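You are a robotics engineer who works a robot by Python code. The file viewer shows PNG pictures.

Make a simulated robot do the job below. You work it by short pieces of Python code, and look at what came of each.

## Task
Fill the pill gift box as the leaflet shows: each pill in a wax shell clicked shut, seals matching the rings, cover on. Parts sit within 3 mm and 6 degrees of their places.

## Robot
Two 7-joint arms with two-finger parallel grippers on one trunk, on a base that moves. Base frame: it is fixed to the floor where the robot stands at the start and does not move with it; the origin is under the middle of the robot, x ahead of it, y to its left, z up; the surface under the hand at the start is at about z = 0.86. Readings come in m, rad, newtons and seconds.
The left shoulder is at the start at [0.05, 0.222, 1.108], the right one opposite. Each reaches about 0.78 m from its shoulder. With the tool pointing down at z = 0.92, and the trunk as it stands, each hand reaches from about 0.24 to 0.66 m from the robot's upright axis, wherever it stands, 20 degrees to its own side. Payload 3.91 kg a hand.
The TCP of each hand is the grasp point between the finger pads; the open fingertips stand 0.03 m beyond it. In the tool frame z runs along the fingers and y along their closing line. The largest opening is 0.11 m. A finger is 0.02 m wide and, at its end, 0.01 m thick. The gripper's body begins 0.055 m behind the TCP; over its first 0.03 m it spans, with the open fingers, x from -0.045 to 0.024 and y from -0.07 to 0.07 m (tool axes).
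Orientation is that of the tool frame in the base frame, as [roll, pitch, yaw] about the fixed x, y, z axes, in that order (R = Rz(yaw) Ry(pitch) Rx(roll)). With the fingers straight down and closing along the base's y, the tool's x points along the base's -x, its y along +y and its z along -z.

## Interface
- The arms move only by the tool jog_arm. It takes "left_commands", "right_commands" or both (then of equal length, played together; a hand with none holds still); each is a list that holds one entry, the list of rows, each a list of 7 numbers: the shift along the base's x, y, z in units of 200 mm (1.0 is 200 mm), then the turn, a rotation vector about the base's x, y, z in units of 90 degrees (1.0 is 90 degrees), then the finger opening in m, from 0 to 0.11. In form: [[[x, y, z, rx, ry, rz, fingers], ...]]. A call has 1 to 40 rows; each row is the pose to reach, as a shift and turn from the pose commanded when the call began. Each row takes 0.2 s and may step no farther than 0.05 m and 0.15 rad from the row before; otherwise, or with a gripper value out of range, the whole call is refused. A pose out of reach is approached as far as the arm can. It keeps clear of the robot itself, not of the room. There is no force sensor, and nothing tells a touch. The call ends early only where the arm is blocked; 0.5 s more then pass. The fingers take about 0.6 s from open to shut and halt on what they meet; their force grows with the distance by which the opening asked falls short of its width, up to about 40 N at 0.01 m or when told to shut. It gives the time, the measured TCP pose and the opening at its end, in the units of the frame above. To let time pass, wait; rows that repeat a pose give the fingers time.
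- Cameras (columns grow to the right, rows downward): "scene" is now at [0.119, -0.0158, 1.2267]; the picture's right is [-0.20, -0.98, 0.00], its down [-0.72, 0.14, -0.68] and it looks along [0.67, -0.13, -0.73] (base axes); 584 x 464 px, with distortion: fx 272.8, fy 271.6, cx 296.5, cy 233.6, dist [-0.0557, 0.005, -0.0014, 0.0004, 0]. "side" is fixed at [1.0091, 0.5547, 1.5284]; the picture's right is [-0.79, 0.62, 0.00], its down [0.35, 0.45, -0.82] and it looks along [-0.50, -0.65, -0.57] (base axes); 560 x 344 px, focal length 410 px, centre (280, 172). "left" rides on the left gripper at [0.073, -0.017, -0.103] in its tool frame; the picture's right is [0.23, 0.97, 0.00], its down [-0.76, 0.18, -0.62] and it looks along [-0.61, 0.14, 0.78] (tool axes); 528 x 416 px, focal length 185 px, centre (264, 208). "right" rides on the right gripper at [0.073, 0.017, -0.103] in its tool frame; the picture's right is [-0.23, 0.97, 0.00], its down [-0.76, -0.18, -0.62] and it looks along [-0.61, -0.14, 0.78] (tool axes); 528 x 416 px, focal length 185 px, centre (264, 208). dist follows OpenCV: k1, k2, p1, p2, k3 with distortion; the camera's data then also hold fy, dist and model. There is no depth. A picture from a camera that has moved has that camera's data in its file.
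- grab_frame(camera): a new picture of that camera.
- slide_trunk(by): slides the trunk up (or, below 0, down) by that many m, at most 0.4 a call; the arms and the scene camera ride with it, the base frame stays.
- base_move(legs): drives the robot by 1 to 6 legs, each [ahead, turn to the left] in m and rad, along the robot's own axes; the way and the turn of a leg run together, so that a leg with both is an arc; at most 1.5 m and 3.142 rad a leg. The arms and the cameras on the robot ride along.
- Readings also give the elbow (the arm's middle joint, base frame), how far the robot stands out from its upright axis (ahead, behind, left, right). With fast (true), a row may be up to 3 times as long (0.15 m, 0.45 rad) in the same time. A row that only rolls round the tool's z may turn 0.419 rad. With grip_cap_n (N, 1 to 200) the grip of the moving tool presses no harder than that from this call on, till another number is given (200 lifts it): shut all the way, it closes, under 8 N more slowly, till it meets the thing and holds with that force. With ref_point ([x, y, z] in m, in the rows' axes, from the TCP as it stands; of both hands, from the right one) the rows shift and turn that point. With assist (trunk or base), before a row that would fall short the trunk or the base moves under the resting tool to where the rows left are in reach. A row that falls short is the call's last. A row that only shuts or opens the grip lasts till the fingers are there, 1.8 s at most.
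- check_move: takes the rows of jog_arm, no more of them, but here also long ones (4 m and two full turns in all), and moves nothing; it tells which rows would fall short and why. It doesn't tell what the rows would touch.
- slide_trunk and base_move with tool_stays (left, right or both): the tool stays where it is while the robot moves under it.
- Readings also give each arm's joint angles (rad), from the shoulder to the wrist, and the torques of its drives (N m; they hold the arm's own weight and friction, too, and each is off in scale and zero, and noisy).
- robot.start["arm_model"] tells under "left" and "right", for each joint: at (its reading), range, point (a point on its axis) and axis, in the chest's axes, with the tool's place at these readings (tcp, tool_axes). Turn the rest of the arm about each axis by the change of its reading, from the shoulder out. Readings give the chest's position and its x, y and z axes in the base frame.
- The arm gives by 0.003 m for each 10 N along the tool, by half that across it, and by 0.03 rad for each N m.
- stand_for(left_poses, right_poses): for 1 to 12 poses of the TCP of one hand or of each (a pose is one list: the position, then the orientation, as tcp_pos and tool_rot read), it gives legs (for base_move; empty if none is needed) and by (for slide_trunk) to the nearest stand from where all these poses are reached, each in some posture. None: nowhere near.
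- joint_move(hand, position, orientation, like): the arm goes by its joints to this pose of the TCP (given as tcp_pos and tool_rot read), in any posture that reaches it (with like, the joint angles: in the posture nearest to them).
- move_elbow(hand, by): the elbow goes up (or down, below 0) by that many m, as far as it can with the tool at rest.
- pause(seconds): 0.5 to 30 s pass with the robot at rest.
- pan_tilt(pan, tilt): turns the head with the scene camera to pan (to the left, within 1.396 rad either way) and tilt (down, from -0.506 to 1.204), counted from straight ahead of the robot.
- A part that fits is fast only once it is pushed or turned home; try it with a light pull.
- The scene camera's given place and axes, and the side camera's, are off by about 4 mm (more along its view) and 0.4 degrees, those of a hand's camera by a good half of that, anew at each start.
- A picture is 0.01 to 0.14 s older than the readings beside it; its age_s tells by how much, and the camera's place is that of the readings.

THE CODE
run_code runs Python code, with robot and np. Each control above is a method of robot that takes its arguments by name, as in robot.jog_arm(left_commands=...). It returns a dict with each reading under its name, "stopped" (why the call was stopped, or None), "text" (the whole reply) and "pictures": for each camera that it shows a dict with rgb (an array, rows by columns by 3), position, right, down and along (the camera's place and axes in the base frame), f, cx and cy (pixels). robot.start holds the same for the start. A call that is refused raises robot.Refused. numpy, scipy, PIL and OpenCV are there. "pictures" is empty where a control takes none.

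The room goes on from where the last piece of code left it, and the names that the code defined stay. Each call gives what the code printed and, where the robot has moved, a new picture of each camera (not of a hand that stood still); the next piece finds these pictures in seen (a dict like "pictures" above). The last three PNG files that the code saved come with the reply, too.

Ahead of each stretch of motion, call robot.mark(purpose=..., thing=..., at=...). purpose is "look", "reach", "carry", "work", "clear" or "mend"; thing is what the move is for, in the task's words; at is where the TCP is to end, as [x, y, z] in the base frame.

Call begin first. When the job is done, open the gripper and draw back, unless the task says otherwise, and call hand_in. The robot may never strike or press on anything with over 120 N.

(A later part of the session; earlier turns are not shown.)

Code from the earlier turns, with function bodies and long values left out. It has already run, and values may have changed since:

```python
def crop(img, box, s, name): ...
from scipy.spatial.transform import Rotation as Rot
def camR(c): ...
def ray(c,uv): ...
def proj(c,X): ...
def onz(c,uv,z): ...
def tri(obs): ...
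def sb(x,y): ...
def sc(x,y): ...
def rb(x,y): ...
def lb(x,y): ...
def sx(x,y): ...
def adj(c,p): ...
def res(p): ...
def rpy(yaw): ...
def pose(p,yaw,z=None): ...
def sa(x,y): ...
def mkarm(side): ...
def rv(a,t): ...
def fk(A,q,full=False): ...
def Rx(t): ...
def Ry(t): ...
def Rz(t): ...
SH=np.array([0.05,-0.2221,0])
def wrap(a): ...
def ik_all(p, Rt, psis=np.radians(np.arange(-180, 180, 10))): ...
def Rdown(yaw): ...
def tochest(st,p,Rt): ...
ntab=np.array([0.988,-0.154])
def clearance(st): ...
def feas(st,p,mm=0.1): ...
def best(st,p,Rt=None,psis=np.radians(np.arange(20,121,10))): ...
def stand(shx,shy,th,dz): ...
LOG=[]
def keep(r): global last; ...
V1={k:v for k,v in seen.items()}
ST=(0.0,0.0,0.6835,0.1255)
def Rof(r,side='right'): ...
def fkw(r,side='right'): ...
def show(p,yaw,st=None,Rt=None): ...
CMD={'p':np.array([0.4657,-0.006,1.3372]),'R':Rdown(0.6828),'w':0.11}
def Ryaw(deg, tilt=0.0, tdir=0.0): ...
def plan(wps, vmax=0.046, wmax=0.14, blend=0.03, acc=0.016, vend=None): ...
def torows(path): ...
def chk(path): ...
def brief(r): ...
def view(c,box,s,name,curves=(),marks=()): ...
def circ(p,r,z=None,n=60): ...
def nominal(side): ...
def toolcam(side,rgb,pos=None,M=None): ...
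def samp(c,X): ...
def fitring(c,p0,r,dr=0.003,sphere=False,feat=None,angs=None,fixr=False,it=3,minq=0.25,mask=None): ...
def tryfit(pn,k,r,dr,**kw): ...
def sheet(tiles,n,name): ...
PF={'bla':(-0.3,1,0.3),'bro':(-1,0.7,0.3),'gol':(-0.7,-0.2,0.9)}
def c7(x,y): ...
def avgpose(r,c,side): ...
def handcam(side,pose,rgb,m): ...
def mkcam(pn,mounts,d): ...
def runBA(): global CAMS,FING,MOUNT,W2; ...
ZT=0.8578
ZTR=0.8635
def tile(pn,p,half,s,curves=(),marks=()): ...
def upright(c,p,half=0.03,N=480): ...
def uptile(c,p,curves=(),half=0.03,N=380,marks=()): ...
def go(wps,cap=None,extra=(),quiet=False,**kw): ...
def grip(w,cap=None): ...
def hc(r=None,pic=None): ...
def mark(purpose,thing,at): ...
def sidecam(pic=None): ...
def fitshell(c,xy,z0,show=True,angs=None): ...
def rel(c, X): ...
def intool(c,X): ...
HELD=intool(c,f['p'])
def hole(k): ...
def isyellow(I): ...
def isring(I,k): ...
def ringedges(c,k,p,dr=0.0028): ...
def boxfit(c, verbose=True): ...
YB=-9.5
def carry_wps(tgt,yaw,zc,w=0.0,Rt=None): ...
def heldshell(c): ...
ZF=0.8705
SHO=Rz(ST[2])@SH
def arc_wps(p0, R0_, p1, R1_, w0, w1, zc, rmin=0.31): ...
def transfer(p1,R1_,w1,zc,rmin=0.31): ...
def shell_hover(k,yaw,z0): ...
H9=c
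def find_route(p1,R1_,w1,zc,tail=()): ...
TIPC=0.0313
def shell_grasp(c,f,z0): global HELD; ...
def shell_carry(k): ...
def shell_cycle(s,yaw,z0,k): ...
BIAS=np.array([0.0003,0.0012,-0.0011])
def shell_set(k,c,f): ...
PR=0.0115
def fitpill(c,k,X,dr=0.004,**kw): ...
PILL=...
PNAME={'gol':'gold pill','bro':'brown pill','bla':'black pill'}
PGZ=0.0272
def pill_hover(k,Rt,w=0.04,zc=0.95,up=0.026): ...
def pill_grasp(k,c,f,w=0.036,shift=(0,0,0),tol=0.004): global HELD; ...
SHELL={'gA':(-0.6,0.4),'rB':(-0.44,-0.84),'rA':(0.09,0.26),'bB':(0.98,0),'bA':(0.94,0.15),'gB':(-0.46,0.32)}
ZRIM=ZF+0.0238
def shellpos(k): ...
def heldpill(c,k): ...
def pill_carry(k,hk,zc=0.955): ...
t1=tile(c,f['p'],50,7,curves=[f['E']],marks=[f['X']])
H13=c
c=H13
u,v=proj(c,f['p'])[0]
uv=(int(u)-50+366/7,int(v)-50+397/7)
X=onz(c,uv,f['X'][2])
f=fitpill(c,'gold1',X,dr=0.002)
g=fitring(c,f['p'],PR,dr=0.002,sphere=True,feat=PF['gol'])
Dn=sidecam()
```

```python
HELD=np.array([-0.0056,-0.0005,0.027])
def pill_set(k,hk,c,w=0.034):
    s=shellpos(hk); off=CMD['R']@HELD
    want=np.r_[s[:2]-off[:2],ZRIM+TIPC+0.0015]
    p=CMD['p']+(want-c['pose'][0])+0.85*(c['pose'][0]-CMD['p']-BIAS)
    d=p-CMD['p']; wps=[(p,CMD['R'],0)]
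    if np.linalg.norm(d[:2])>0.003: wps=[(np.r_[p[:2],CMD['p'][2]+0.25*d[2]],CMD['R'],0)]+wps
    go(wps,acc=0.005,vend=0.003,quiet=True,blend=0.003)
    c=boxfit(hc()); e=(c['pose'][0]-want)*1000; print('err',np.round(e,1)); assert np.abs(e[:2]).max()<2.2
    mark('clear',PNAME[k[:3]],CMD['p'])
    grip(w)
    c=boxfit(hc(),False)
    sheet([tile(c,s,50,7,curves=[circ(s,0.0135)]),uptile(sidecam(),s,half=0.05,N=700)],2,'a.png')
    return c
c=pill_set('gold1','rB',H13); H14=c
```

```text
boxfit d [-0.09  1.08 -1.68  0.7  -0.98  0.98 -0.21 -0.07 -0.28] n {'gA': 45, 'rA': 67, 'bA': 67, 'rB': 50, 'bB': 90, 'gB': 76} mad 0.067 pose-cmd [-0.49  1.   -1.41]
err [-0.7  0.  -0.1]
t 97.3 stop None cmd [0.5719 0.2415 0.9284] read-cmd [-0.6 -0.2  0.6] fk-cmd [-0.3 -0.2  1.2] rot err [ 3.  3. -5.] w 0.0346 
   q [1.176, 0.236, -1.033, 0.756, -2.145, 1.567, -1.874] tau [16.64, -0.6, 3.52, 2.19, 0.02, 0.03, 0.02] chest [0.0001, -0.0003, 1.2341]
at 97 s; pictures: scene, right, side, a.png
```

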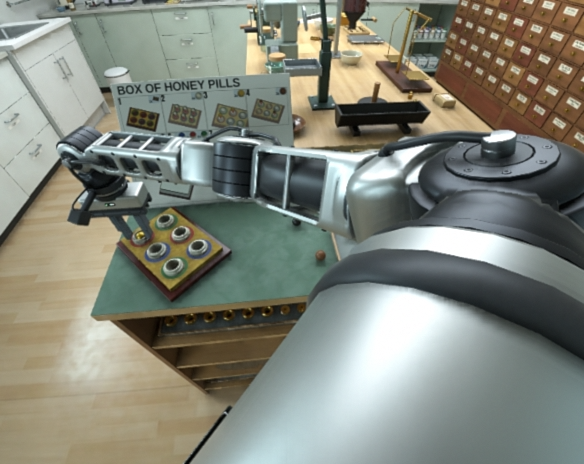

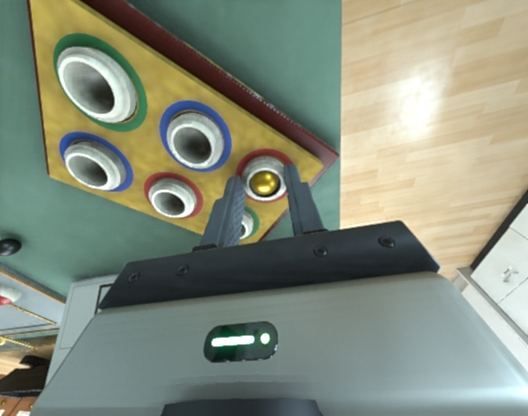

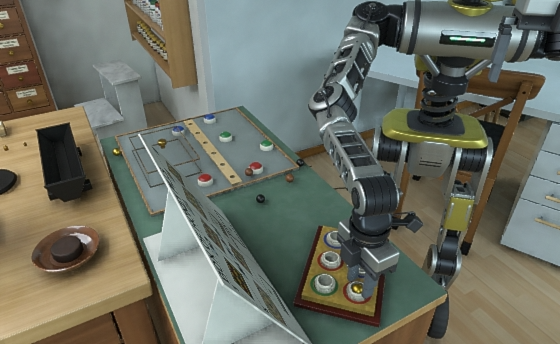

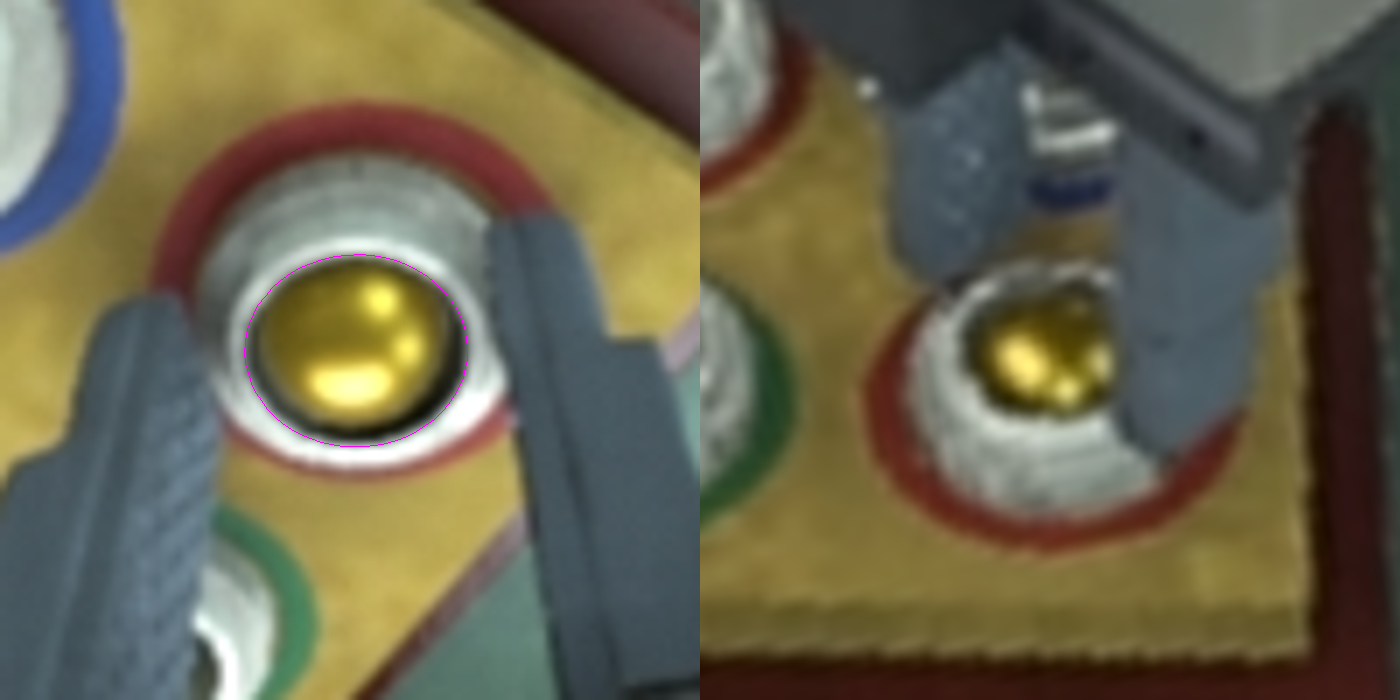

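```python
Dn=sidecam()
def onplane(c,uv,n,d):
    o,r_=ray(c,uv); return o+r_*(d-n@o)/(n@r_)
ey=Rz(ST[2])@np.array([0,1.,0]); ex=Rz(ST[2])@np.array([1.,0,0])
Dv=dict(Dn); Dv['rgb']=V1['side']['rgb']
def legpts():
    out=[]
    for y in(-0.165,0.165):
        out.append(np.array([[0.16*np.cos(0)*ex[0]+y*ey[0],0.16*ex[1]+y*ey[1],z] for z in np.linspace(0,0.85,10)]))
    return out
view(Dv,(340,90,520,344),5,'a.png',curves=legpts())
for nm,uv,y in [('L knee front',(445,282),0.125),('L hip front',(455,146),0.15),('R hip front',(385,136),-0.15)]:
    X=onplane(Dv,uv,ey,y); print(nm,Rz(-ST[2])@X)
c=H9
for uv in [(163,10),(180,27),(205,12),(212,0)]: print('R wheel',[np.round(Rz(-ST[2])@onz(c,uv,z),3) for z in (0.05,0.1,0.15)])
print('desk leg',onz(Dn,(347,180),0),onz(c,(88,154),0),'chair feet',onz(Dn,(394,228),0),onz(Dn,(464,254),0),onz(c,(66,52),0))
print('desk corner',[onz(Dn,(344,66),z) for z in (0.7,0.8,0.9)])
def endpose(st,legs):
    x,y,th=st[:3]
    for a,t in legs:
        ch=a*(np.sinc(t/2/np.pi)); x+=ch*np.cos(th+t/2); y+=ch*np.sin(th+t/2); th+=t
    return (x,y,th,st[3])
def clear2(st):
    x,y,th,_=st; P_=np.array([[0.15,-0.165],[0.15,0.165],[0.11,-0.23],[0.11,0.23],[-0.11,-0.23]])
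    return 0.383-max((P_@Rz(th)[:2,:2].T+[x,y])@ntab)
for th1,L_,th2 in [(-15,0.125,25),(-25,0.125,20),(-30,0.13,15),(-30,0.12,20),(-35,0.13,20),(-20,0.14,10)]:
    legs=[(0,np.radians(th1)-ST[2]),(L_,np.radians(th2-th1))]; st=endpose(ST,legs); sh=Rz(st[2])@SH+[st[0],st[1],0]
    s=''
    for tl_ in (10,15,20,25):
        Rt=Ryaw(-189,tl_,-9); p=PILL['gold2']-Rt[:,2]*PGZ; w=p-0.19*Rt[:,2]-sh-[0,0,1.233]; s+=' t%d:%.3f'%(tl_,np.linalg.norm(w))
    print((th1,L_,th2),np.round(st,3),'clear',round(clear2(st),3),'sh',sh[:2],s)
```

```text
L knee front [0.1281 0.125  0.4387]
L hip front [-0.3411  0.15    0.6893]
R hip front [ 0.1966 -0.15    1.0013]
R wheel [array([-0.139, -0.133,  0.05 ]), array([-0.127, -0.15 ,  0.1  ]), array([-0.116, -0.166,  0.15 ])]
R wheel [array([-0.121, -0.198,  0.05 ]), array([-0.11 , -0.211,  0.1  ]), array([-0.1  , -0.224,  0.15 ])]
R wheel [array([-0.012, -0.22 ,  0.05 ]), array([-0.007, -0.232,  0.1  ]), array([-0.002, -0.244,  0.15 ])]
R wheel [array([ 0.03 , -0.211,  0.05 ]), array([ 0.033, -0.223,  0.1  ]), array([ 0.036, -0.236,  0.15 ])]
desk leg [-0.5948 -0.8198  0.    ] [-0.5971 -0.8304  0.    ] chair feet [-0.4806 -0.3563  0.    ] [-0.6069 -0.0176  0.    ] [-0.48  -0.363  0.   ]
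desk corner [array([-0.6034, -0.9423,  0.7   ]), array([-0.4081, -0.7611,  0.8   ]), array([-0.2129, -0.58  ,  0.9   ])]
(-15, 0.125, 25) [0.122 0.011 0.436 0.126] clear 0.045 sh [ 0.2612 -0.1695]  t10:0.616 t15:0.602 t20:0.589 t25:0.577
(-25, 0.125, 20) [ 0.122 -0.005  0.349  0.126] clear 0.051 sh [ 0.2446 -0.1969]  t10:0.612 t15:0.597 t20:0.584 t25:0.571
(-30, 0.13, 15) [ 0.126 -0.017  0.262  0.126] clear 0.052 sh [ 0.2314 -0.2181]  t10:0.611 t15:0.596 t20:0.582 t25:0.569
(-30, 0.12, 20) [ 0.116 -0.01   0.349  0.126] clear 0.056 sh [ 0.2387 -0.2017]  t10:0.614 t15:0.599 t20:0.585 t25:0.573
(-35, 0.13, 20) [ 0.124 -0.016  0.349  0.126] clear 0.047 sh [ 0.2469 -0.2079]  t10:0.604 t15:0.589 t20:0.575 t25:0.563
(-20, 0.14, 10) [ 0.138 -0.012  0.175  0.126] clear 0.05 sh [ 0.2257 -0.2221]  t10:0.613 t15:0.598 t20:0.584 t25:0.571
at 97 s; pictures: a.png
```

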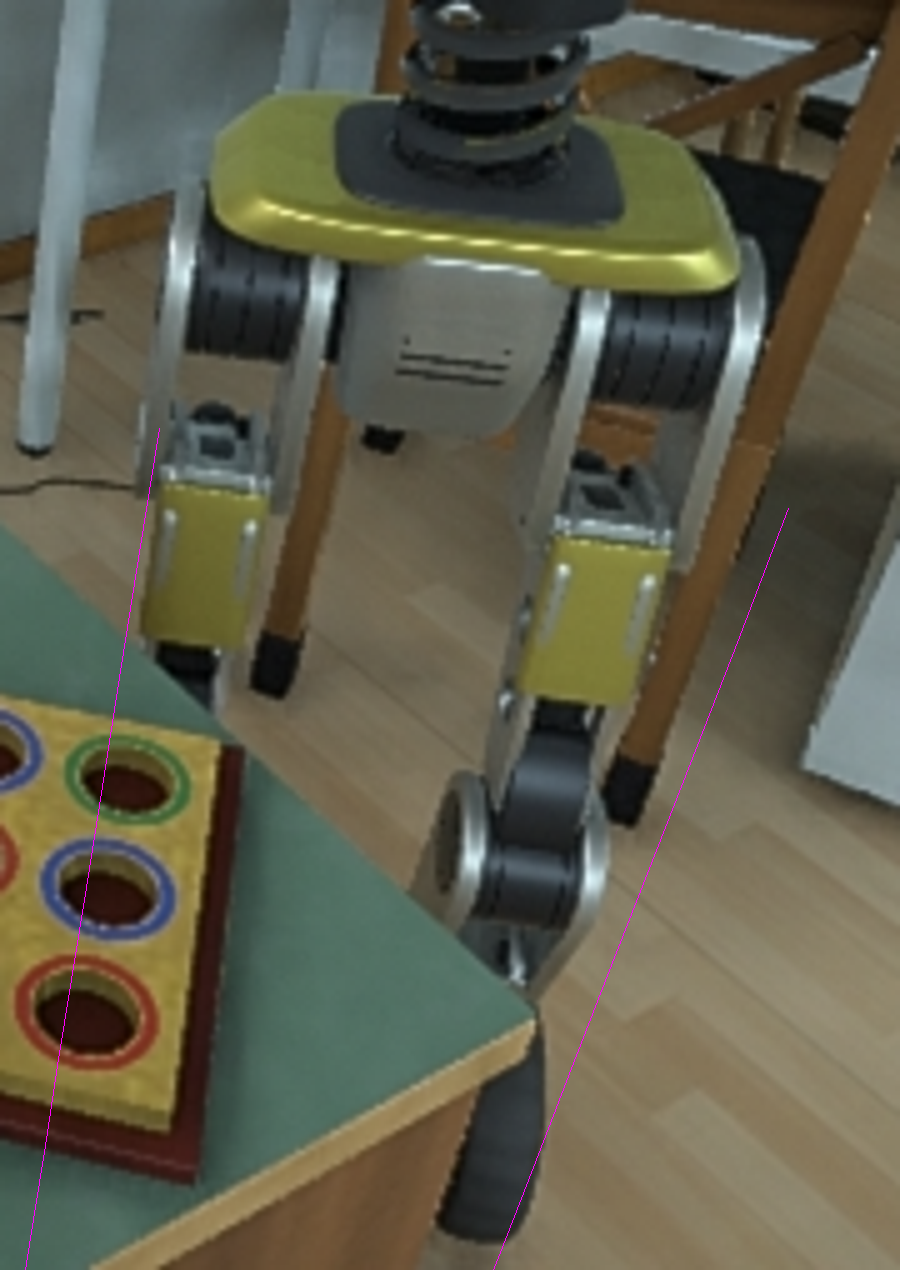

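```python
def basepose(r):
    C=np.array(r['chest axes']); return np.array([r['chest position'][0],r['chest position'][1],np.arctan2(C[0,1]-C[1,0],C[0,0]+C[1,1])])
bp=np.mean([basepose(r) for r in LOG[2:]],0); print(bp)
BASE=bp.copy()
def drive(legs):
    global BASE,ST,SHO
    r=keep(robot.base_move(legs=legs)); b=basepose(r); M=Rz(b[2]-BASE[2])
    CMD['p']=M@(CMD['p']-np.r_[BASE[:2],0])+np.r_[b[:2],0]; CMD['R']=M@CMD['R']; BASE=b
    ST=(b[0],b[1],b[2],ST[3]); SHO=Rz(b[2])@SH+np.r_[b[:2],0]
    print('base',b,np.degrees(b[2]),r['stopped']); brief(r); return r
LEGS=[[0.0,float(np.radians(-32)-ST[2])],[0.14,float(np.radians(52))]]
stB=endpose(ST,LEGS); print(stB,clear2(stB))
park=Rz(ST[2])@np.array([0.30,-0.47,0])+[0,0,1.0]
wps=[(CMD['p']+[0,0,0.035],CMD['R'],0.036),(park,Ryaw(-118),0.04)]
# the rest of the reach, as it will lie relative to the robot after the drive
Rg=Ryaw(-189,22,-9); pg=PILL['gold2']-Rg[:,2]*PGZ
def equiv(p,Rm): 
    M=Rz(ST[2]-stB[2]); return M@(p-[stB[0],stB[1],0]),M@Rm
e1=equiv(pg+[0,0,0.03],Rg); e2=equiv(pg,Rg)
print(chk(plan(wps+[(*e1,0.04),(*e2,0.04)])))
```

```text
[-0.     -0.      0.6839]
(np.float64(0.13450351396531768), np.float64(-0.01413688897587093), 0.34906585039886606, 0.1255) 0.03693795295121288
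every row is in reach
at 97 s; pictures: scene, side
```

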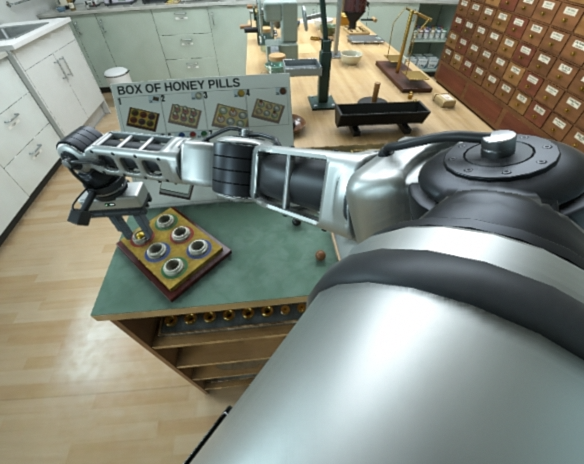

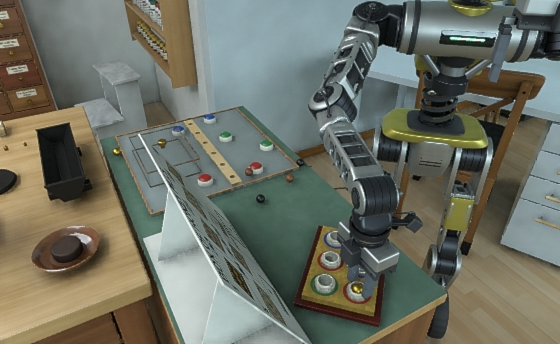

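```python
mark('reach','gold pill',pg)
r=go(wps); print(r['right_elbow'],r['stands out'])
H15=hc()
r=drive(LEGS); print(r['text'])
```

```text
t 101.5 stop None cmd [ 0.5294 -0.175   1.    ] read-cmd [ 0.3 -0.1 -0.1] fk-cmd [ 1.  -0.9  1.7] rot err [ 2.  2. -5.] w 0.0401 
   q [0.412, 1.847, -0.757, 1.977, -1.454, 1.173, -0.169] tau [4.18, 9.12, 5.38, -1.42, 0.0, 0.0, 0.03] chest [0.0001, -0.0003, 1.2333]
[0.3516, -0.3717, 1.3011] [0.501, 0.293, 0.33, 0.572]
base [ 0.0803 -0.0228 -0.0068] -0.38960529564671487 stopped in leg 2: the robot was blocked (the scanner: something stands in the base's way); the commanded pose is now the measured one
t 110.7 stop stopped in leg 2: the robot was blocked (the scanner: something stands in the base's way); the commanded pose is now the measured one cmd [ 0.3769 -0.495   1.    ] read-cmd [0.2 0.8 0.9] fk-cmd [ 0.8 -1.   1.2] rot err [ 4.  3. -2.] w 0.0401 
   q [0.412, 1.847, -0.754, 1.976, -1.452, 1.175, -0.169] tau [4.66, 9.58, 5.65, -1.63, 0.01, 0.0, 0.02] chest [0.0803, -0.0228, 1.2319]
clock: 110.7
left_tcp_pos: [0.5344, 0.0174, 1.2998]
left_tool_rot: [3.141, 0.0, 3.136]
left_width: 0.11
left_joint angles: [2.063, 0.204, -1.438, 1.157, -1.197, 1.96, -2.08]
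left_joint torques: [11.49, 1.83, 5.05, -2.34, -0.18, 0.11, 0.26]
left_elbow: [0.3906, 0.2399, 1.3739]
right_tcp_pos: [0.3771, -0.4942, 1.0009]
right_tool_rot: [-3.137, 0.001, 0.389]
right_width: 0.0401
right_joint angles: [0.412, 1.847, -0.754, 1.976, -1.452, 1.175, -0.169]
right_joint torques: [4.66, 9.58, 5.65, -1.63, 0.01, 0.0, 0.02]
right_elbow: [0.1118, -0.5339, 1.3006]
trunk travel left (down, up): [-0.474, 0.008]
robot x, y, heading: [0.0807, -0.0206, -0.004]
stands out: [0.501, 0.293, 0.33, 0.572]
chest position: [0.0803, -0.0228, 1.2319]
chest axes: [[1.0, -0.0068, 0.0], [0.0068, 1.0, 0.0], [0.0, 0.0, 1.0]]
head pan, tilt: [-0.949, 0.85]
stopped in leg 2: the robot was blocked (the scanner: something stands in the base's way); the commanded pose is now the measured one
at 111 s; pictures: scene, right, left, side
```

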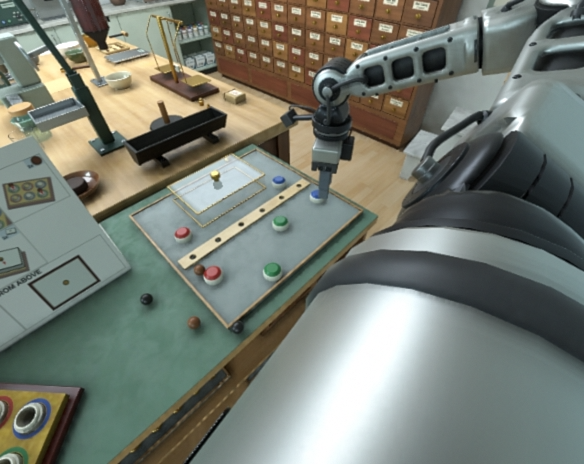

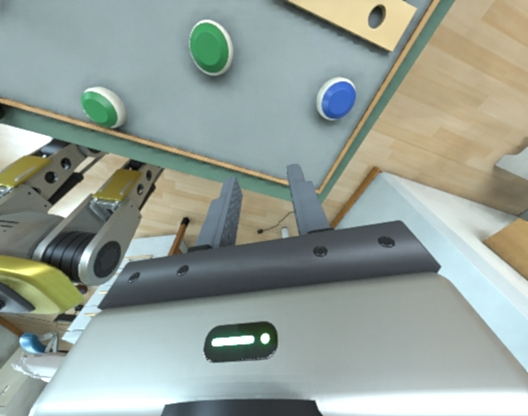

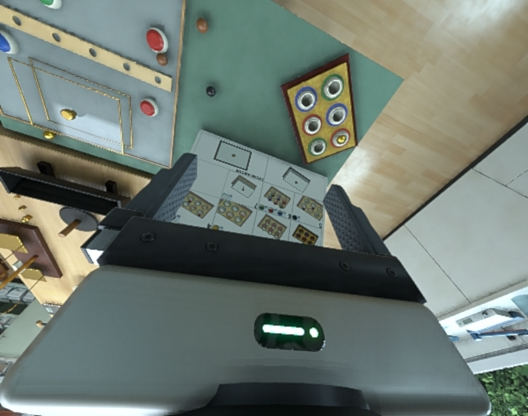

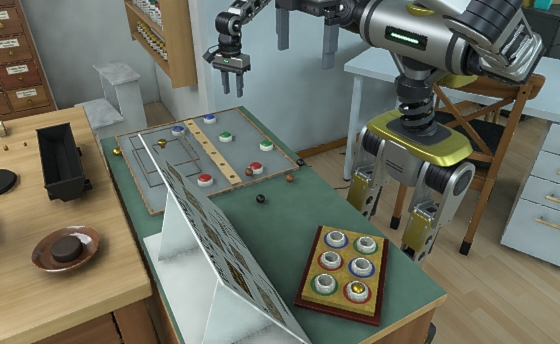

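```python
CMD['p']=np.mean([last['right_tcp_pos'],fkw(last)[0],hc()['pose'][0]],0); CMD['R']=Rot.from_matrix([Rof(last),fkw(last)[1]]).mean().as_matrix(); print(CMD['p'],Rot.from_matrix(CMD['R']).as_euler('xyz'))
for th in (25,30,35,40,45):
    st=(ST[0],ST[1],np.radians(th),ST[3]); sh=Rz(st[2])@SH+[st[0],st[1],0]; s=''
    for yaw,tl_,td in ((-189,22,-9),(-189,26,-9),(-194,26,-20),(-194,28,-25),(-189,30,-9)):
        Rt=Ryaw(yaw,tl_,td); p=PILL['gold2']-Rt[:,2]*PGZ; w=p-0.19*Rt[:,2]-sh-[0,0,1.233]; s+=' %s:%.3f'%((yaw,tl_,td),np.linalg.norm(w))
    print(th,round(clear2(st),3),sh[:2],s)
for yaw,tl_,td in ((-189,22,-9),(-194,26,-20)):
    Rt=Ryaw(yaw,tl_,td); p=PILL['gold2']-Rt[:,2]*PGZ
    print(robot.stand_for(right_poses=[p.tolist()+Rot.from_matrix(Rt).as_euler('xyz').tolist()])['text'])
Lc=handcam('left',avgpose(last,seen['left'],'left'),seen['left']['rgb'],MOUNT['left'])
view(Lc,(0,60,180,200),8,'a.png',marks=[PILL['gold2'],W2['cvTBR'],W2['cvBBR'],W2['knob']])
```

```text
[ 0.3774 -0.4953  1.001 ] [-3.138  -0.0001  0.3886]
25 0.081 [ 0.2195 -0.203 ]  (-189, 22, -9):0.594 (-189, 26, -9):0.584 (-194, 26, -20):0.578 (-194, 28, -25):0.570 (-189, 30, -9):0.575
30 0.07 [ 0.2347 -0.1901]  (-189, 22, -9):0.590 (-189, 26, -9):0.580 (-194, 26, -20):0.573 (-194, 28, -25):0.566 (-189, 30, -9):0.572
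35 0.061 [ 0.2486 -0.1761]  (-189, 22, -9):0.588 (-189, 26, -9):0.579 (-194, 26, -20):0.571 (-194, 28, -25):0.564 (-189, 30, -9):0.570
40 0.055 [ 0.2614 -0.1608]  (-189, 22, -9):0.589 (-189, 26, -9):0.580 (-194, 26, -20):0.572 (-194, 28, -25):0.564 (-189, 30, -9):0.572
45 0.05 [ 0.2727 -0.1445]  (-189, 22, -9):0.592 (-189, 26, -9):0.583 (-194, 26, -20):0.574 (-194, 28, -25):0.566 (-189, 30, -9):0.575
legs: [[0.0, 1.374], [-0.3824, 0.0], [0.0, -0.326]]
by: -0.1
legs: [[0.0, 1.326], [-0.3092, 0.0], [0.0, -0.279]]
by: -0.1
at 111 s; pictures: scene, side, a.png
```

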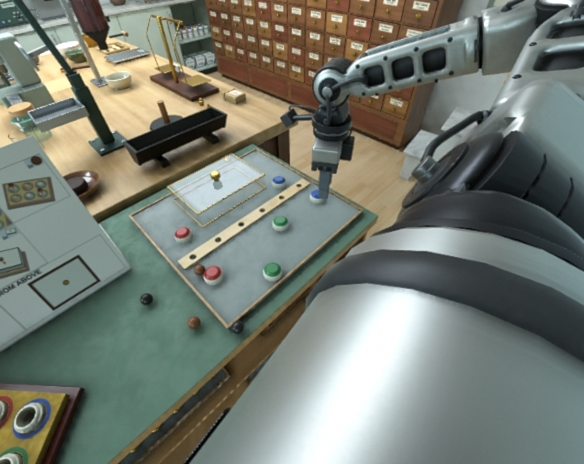

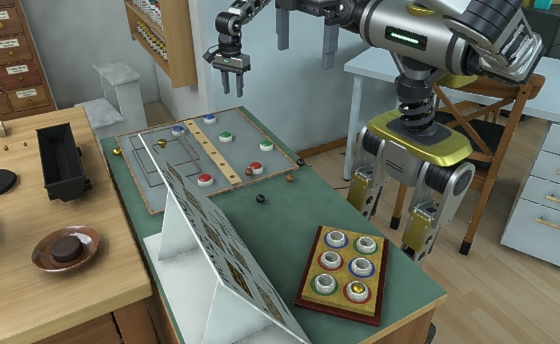

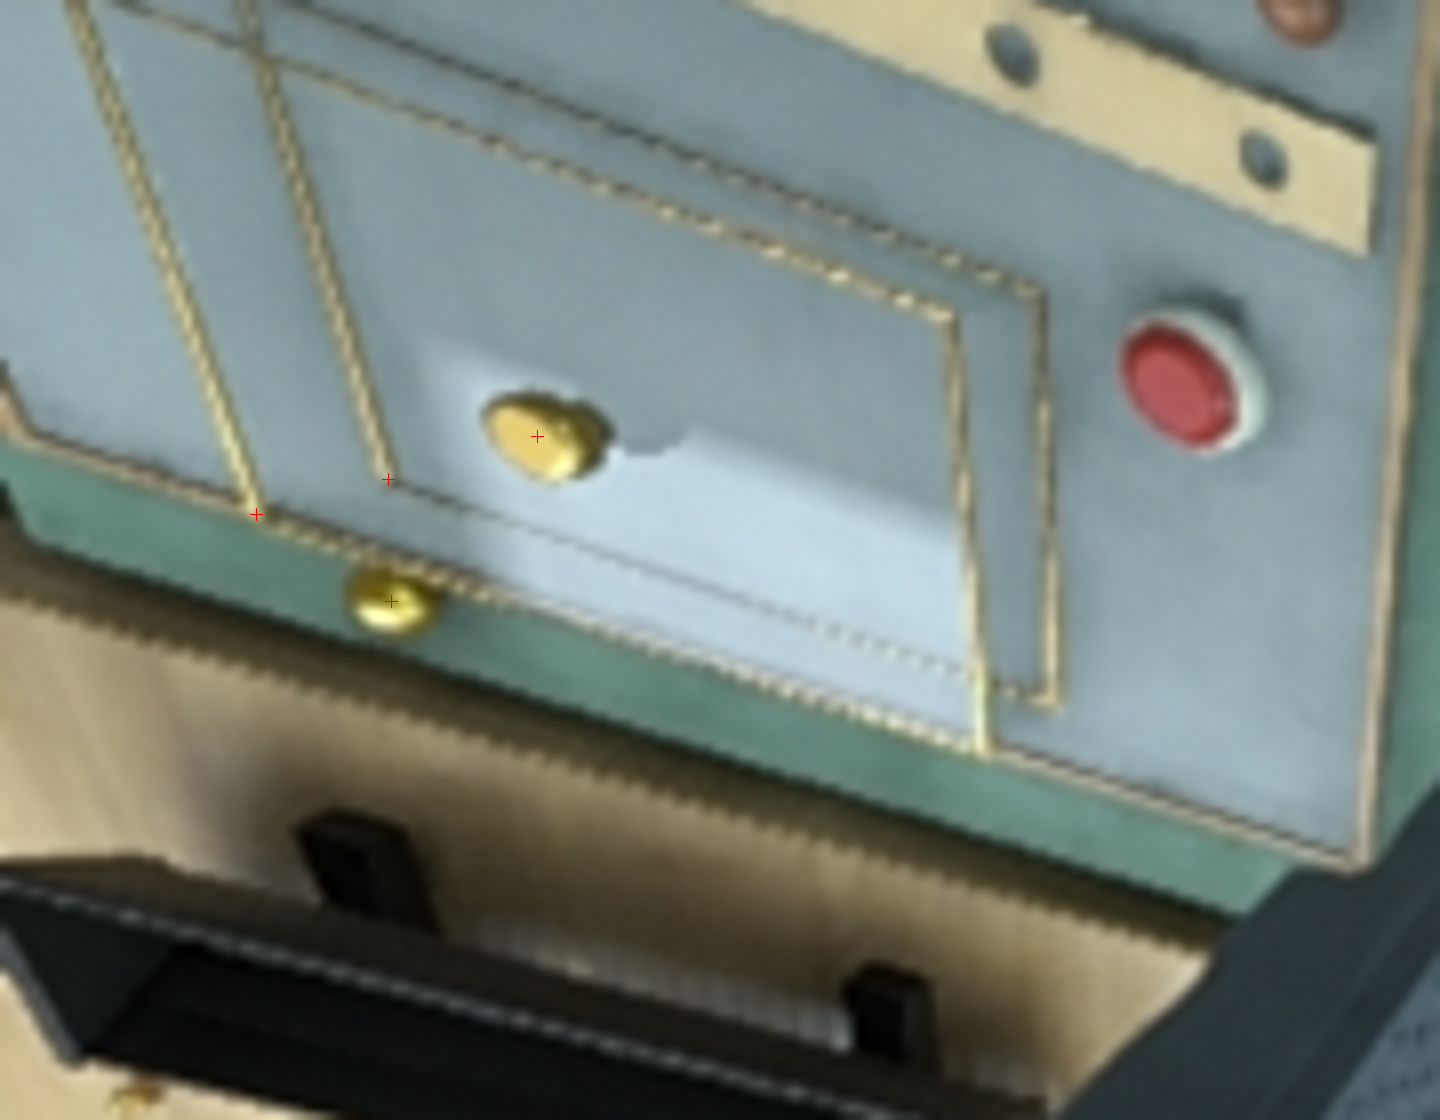

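```python
ttab=np.array([0.154,0.988])
def handpts(w):
    out=[]
    def box(xs,ys,zs):
        g=np.stack(np.meshgrid(np.linspace(*xs,9),np.linspace(*ys,15),np.linspace(*zs,25)),-1).reshape(-1,3); out.append(g)
    for s in(-1,1):
        box((-0.01,0.01),(s*w/2,s*(w/2+0.01)),(0.008,TIPC)); box((-0.012,0.012),(s*w/2,s*(w/2+0.017)),(-0.055,0.012))
    box((-0.045,0.024),(-0.07,0.07),(-0.11,-0.055))
    return np.concatenate(out)
def boxdist(X,n,t,ztop):
    a=X[:,:2]@ntab;b=X[:,:2]@ttab
    d=np.c_[np.maximum(n[0]-a,a-n[1]),np.maximum(t[0]-b,b-t[1]),X[:,2]-ztop]
    return (np.linalg.norm(np.maximum(d,0),axis=1)+np.minimum(d.max(1),0)).min()
kn=W2['knob'][:2]
def clr(p,Rt,w):
    X=p+handpts(w)@Rt.T
    return {k:round(1000*v,1) for k,v in dict(cover=boxdist(X,(0.645,0.792),(-0.430,-0.217),0.9125),rim=boxdist(X,(0.39,0.820),(-0.54,-0.105),0.8675),table=X[:,2].min()-ZT,knob=boxdist(X,(kn@ntab-0.013,kn@ntab+0.013),(kn@ttab-0.013,kn@ttab+0.013),0.936),back=boxdist(X,(0.878,2),(-2,2),0.875)).items()}
for a in ((-189,26,-9),(-194,26,-20),(-194,28,-25),(-192,26,-25),(-189,25,-30)):
    Rt=Ryaw(*a); p=PILL['gold2']-Rt[:,2]*PGZ+np.r_[ntab*0.001,0]; print(a,clr(p,Rt,0.036),clr(p,Rt,0.023))
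Rg=Ryaw(-194,26,-20); pg=PILL['gold2']-Rg[:,2]*PGZ
stB=(ST[0],ST[1],np.radians(35),ST[3])
def equiv(p,Rm):
    M=Rz(ST[2]-stB[2]); o=np.array([ST[0],ST[1],0]); return M@(p-o)+o,M@Rm
e1=equiv(pg+[0,0,0.03],Rg); e2=equiv(pg,Rg)
t=chk(plan([(*e1,0.04),(*e2,0.04)])); print(t)
if t.startswith('every'):
    mark('reach','gold pill',pg)
    r=drive([[0.0,float(stB[2]-ST[2])]])
```

```text
(-189, 26, -9) {'cover': np.float64(8.1), 'rim': np.float64(4.5), 'table': np.float64(3.4), 'knob': np.float64(34.3), 'back': np.float64(31.8)} {'cover': np.float64(8.1), 'rim': np.float64(4.6), 'table': np.float64(3.4), 'knob': np.float64(34.3), 'back': np.float64(31.8)}
(-194, 26, -20) {'cover': np.float64(7.9), 'rim': np.float64(2.7), 'table': np.float64(2.2), 'knob': np.float64(29.8), 'back': np.float64(29.1)} {'cover': np.float64(7.9), 'rim': np.float64(3.2), 'table': np.float64(2.5), 'knob': np.float64(29.8), 'back': np.float64(29.8)}
(-194, 28, -25) {'cover': np.float64(2.4), 'rim': np.float64(2.9), 'table': np.float64(0.8), 'knob': np.float64(24.1), 'back': np.float64(28.8)} {'cover': np.float64(2.4), 'rim': np.float64(3.2), 'table': np.float64(1.3), 'knob': np.float64(24.1), 'back': np.float64(29.6)}
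(-192, 26, -25) {'cover': np.float64(4.6), 'rim': np.float64(3.9), 'table': np.float64(0.8), 'knob': np.float64(26.6), 'back': np.float64(29.7)} {'cover': np.float64(4.6), 'rim': np.float64(4.1), 'table': np.float64(1.4), 'knob': np.float64(26.6), 'back': np.float64(30.2)}
(-189, 25, -30) {'cover': np.float64(2.9), 'rim': np.float64(4.0), 'table': np.float64(-0.4), 'knob': np.float64(25.2), 'back': np.float64(30.9)} {'cover': np.float64(2.9), 'rim': np.float64(4.2), 'table': np.float64(0.6), 'knob': np.float64(25.2), 'back': np.float64(31.1)}
every row is in reach
base [ 0.0803 -0.0227  0.6042] 34.616521764345514 None
t 113.0 stop None cmd [ 0.5947 -0.2393  1.001 ] read-cmd [-0.8 -1.   0.6] fk-cmd [ 0.6 -0.4  0.2] rot err [ 1.  0. -1.] w 0.0401 
   q [0.412, 1.847, -0.754, 1.976, -1.452, 1.175, -0.169] tau [4.79, 9.19, 5.69, -1.48, -0.01, 0.05, 0.03] chest [0.0803, -0.0227, 1.2319]
at 113 s; pictures: scene, right, left, side
```

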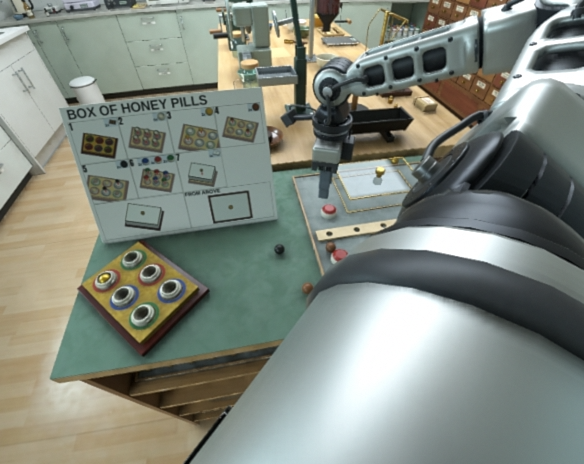

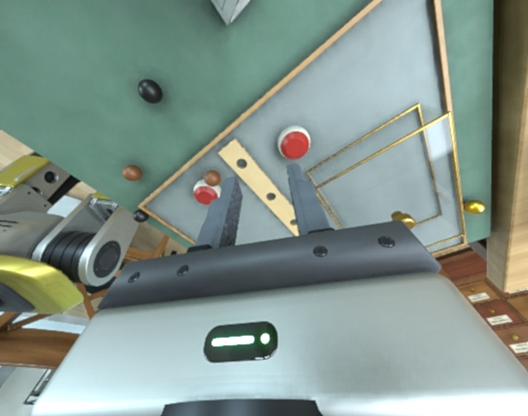

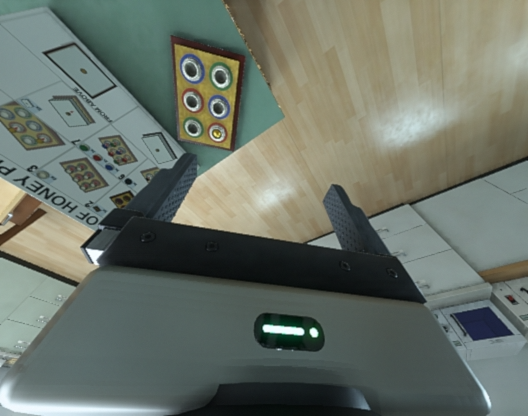

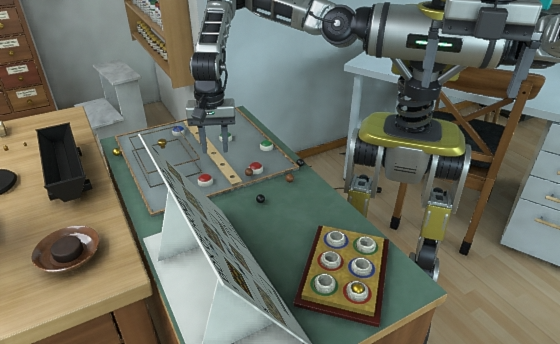

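```python
H16=hc()
for a in ((-191,24,-13),(-192,25,-15),(-193,26,-17),(-194,26,-20)):
    Rg=Ryaw(*a); pg=PILL['gold2']-Rg[:,2]*PGZ+np.r_[ntab*0.001,0]
    wps=[(pg+[-0.012,0.012,0.095],Rg,0.04),(pg+[0,0,0.03],Rg,0.038)]
    t=chk(plan(wps+[(pg+[0.003,-0.002,-0.001],Rg,0.036)])); d=np.linalg.norm(pg-0.19*Rg[:,2]-SHO-[0,0,1.232])
    print(a,round(d,4),t,clr(pg,Rg,0.036))
    if t.startswith('every') and d<0.577: break
print(min(min(clr(p,Rm,w).values()) for p,Rm,w in plan(wps)))
mark('reach','gold pill',pg)
r=go(wps,vend=0.006); c=hc(); H17=c
PF['gol']=(-0.6,-0.1,1.0)
f=fitpill(c,'gold2',PILL['gold2']); print(f['X'],f['mad'],np.round((f['X']-PILL['gold2'])*1000,1))
sheet([tile(c,f['p'],50,7,curves=[f['E']],marks=[f['X']]),uptile(sidecam(),f['X']+[0,0,0.03],half=0.1,N=700)],2,'a.png')
```

```text
(-191, 24, -13) 0.5813 every row is in reach {'cover': np.float64(10.7), 'rim': np.float64(3.9), 'table': np.float64(3.3), 'knob': np.float64(34.8), 'back': np.float64(30.7)}
(-192, 25, -15) 0.5774 every row is in reach {'cover': np.float64(10.0), 'rim': np.float64(3.4), 'table': np.float64(2.9), 'knob': np.float64(32.7), 'back': np.float64(30.2)}
(-193, 26, -17) 0.5736 every row is in reach {'cover': np.float64(8.9), 'rim': np.float64(3.0), 'table': np.float64(2.6), 'knob': np.float64(30.5), 'back': np.float64(29.7)}
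22.4
t 116.5 stop None cmd [ 0.7471 -0.5547  0.9237] read-cmd [-0.4 -1.   0.4] fk-cmd [ 0.2 -1.8  0.8] rot err [-1.  6.  3.] w 0.0401 
   q [0.527, 1.538, -1.257, 0.663, -0.89, 0.677, -0.244] tau [3.97, 14.58, 3.23, -3.52, -0.06, -0.47, 0.07] chest [0.0803, -0.0228, 1.2319]
[ 0.7553 -0.5554  0.8693] 0.4943773067019996 [-2.2  2.6  0. ]
at 117 s; pictures: scene, right, side, a.png
```

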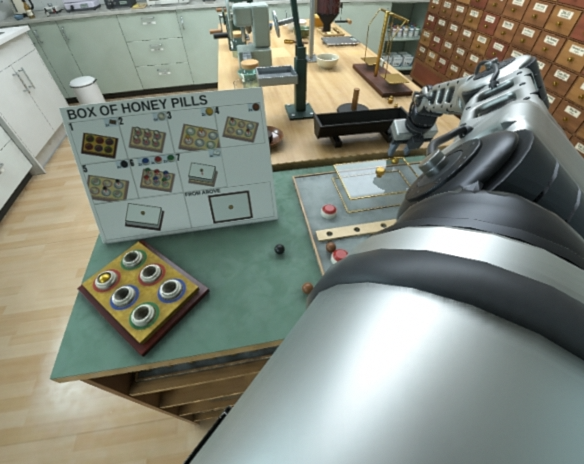

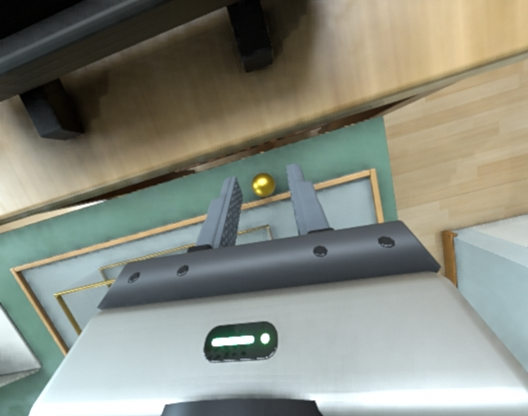

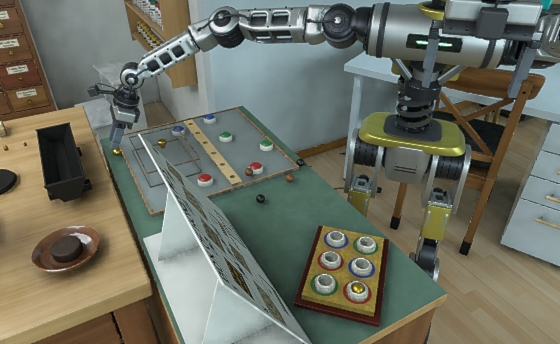

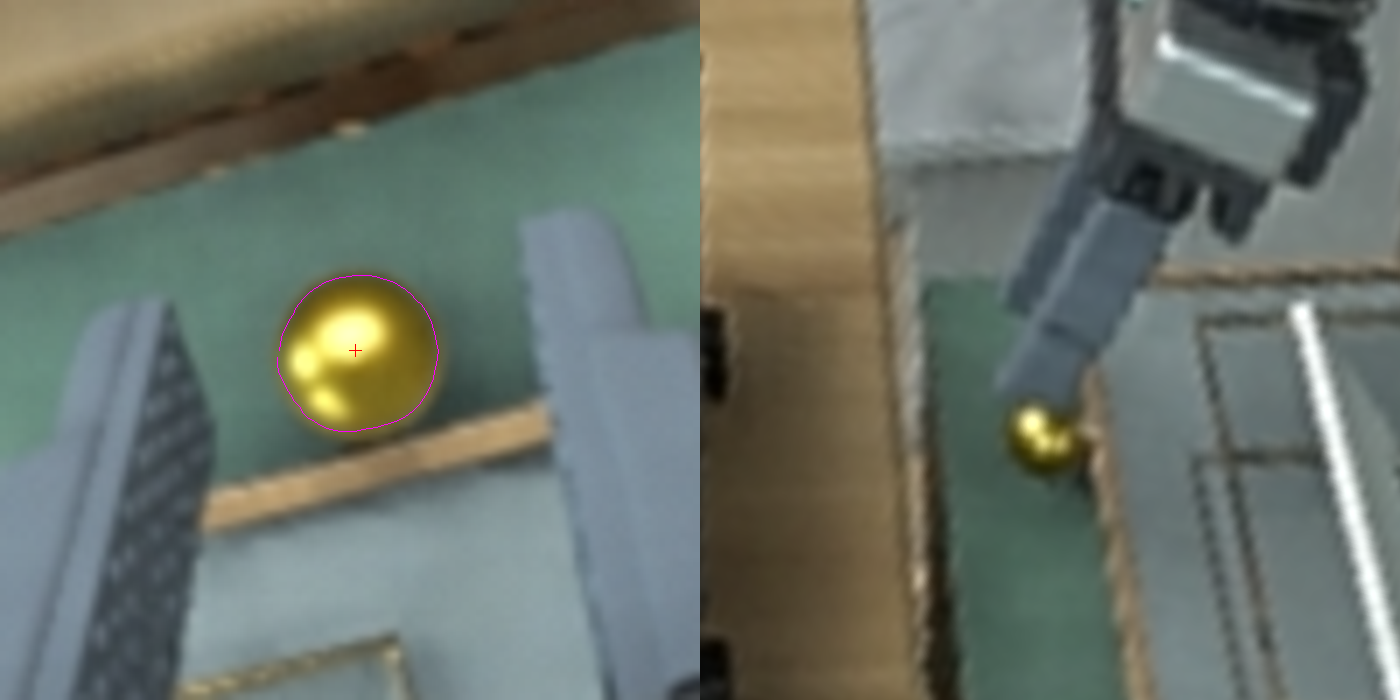

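```python
u,v=proj(c,f['p'])[0]; o_=np.array([int(u)-50,int(v)-50])
X=onz(c,o_+np.array([360,354])/7,ZT+PR); print('pill',X,X[:2]@ntab)
for uv in [(375,443),(250,483),(520,407)]:
    Y=onz(c,o_+np.array(uv)/7,0.867); print('rim',Y,Y[:2]@ntab)
print('cover corner',onz(c,o_+np.array([396,636])/7,0.865),W2['cvBBR'])
PILL['gold2']=X
Rt=CMD['R']; Xm=0.5*(X+np.r_[rel(c,X)[:2],X[2]]); p=Xm-Rt[:,2]*PGZ+np.r_[ntab*0.0015,0.0003]; print(p,clr(p,Rt,0.036))
r=go([(p,Rt,0.036)],acc=0.008,vend=0.003)
c=hc(); H18=c; f=fitpill(c,'gold2',X); print(np.round(intool(c,f['X'])*1000,1),f['mad'])
sheet([tile(c,f['p'],50,7,curves=[f['E']],marks=[f['X']]),uptile(sidecam(),f['X']+[0,0,0.03],half=0.1,N=700)],2,'a.png')
```

```text
pill [ 0.7546 -0.5557  0.8693] 0.8311212265667245
rim [ 0.7421 -0.5521  0.867 ] 0.8181792559525609
rim [ 0.7442 -0.5331  0.867 ] 0.8173540241499503
rim [ 0.7383 -0.5729  0.867 ] 0.8176835686113434
cover corner [ 0.714  -0.5425  0.865 ] [ 0.7144 -0.5438  0.865 ]
[ 0.7447 -0.5517  0.894 ] {'cover': np.float64(7.0), 'rim': np.float64(0.6), 'table': np.float64(2.9), 'knob': np.float64(27.1), 'back': np.float64(32.5)}
t 117.6 stop None cmd [ 0.7447 -0.5517  0.894 ] read-cmd [ 1.1  0.3 -0.4] fk-cmd [ 1.  -0.7 -0.4] rot err [-3.  3.  2.] w 0.0367 
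   q [0.489, 1.464, -1.267, 0.599, -0.831, 0.637, -0.291] tau [3.28, 14.5, 2.72, -3.91, 0.0, -0.47, 0.1] chest [0.0804, -0.0228, 1.2319]
[-2.2  0.6 25.8] 0.3537937943379546
at 118 s; pictures: scene, right, side, a.png
```

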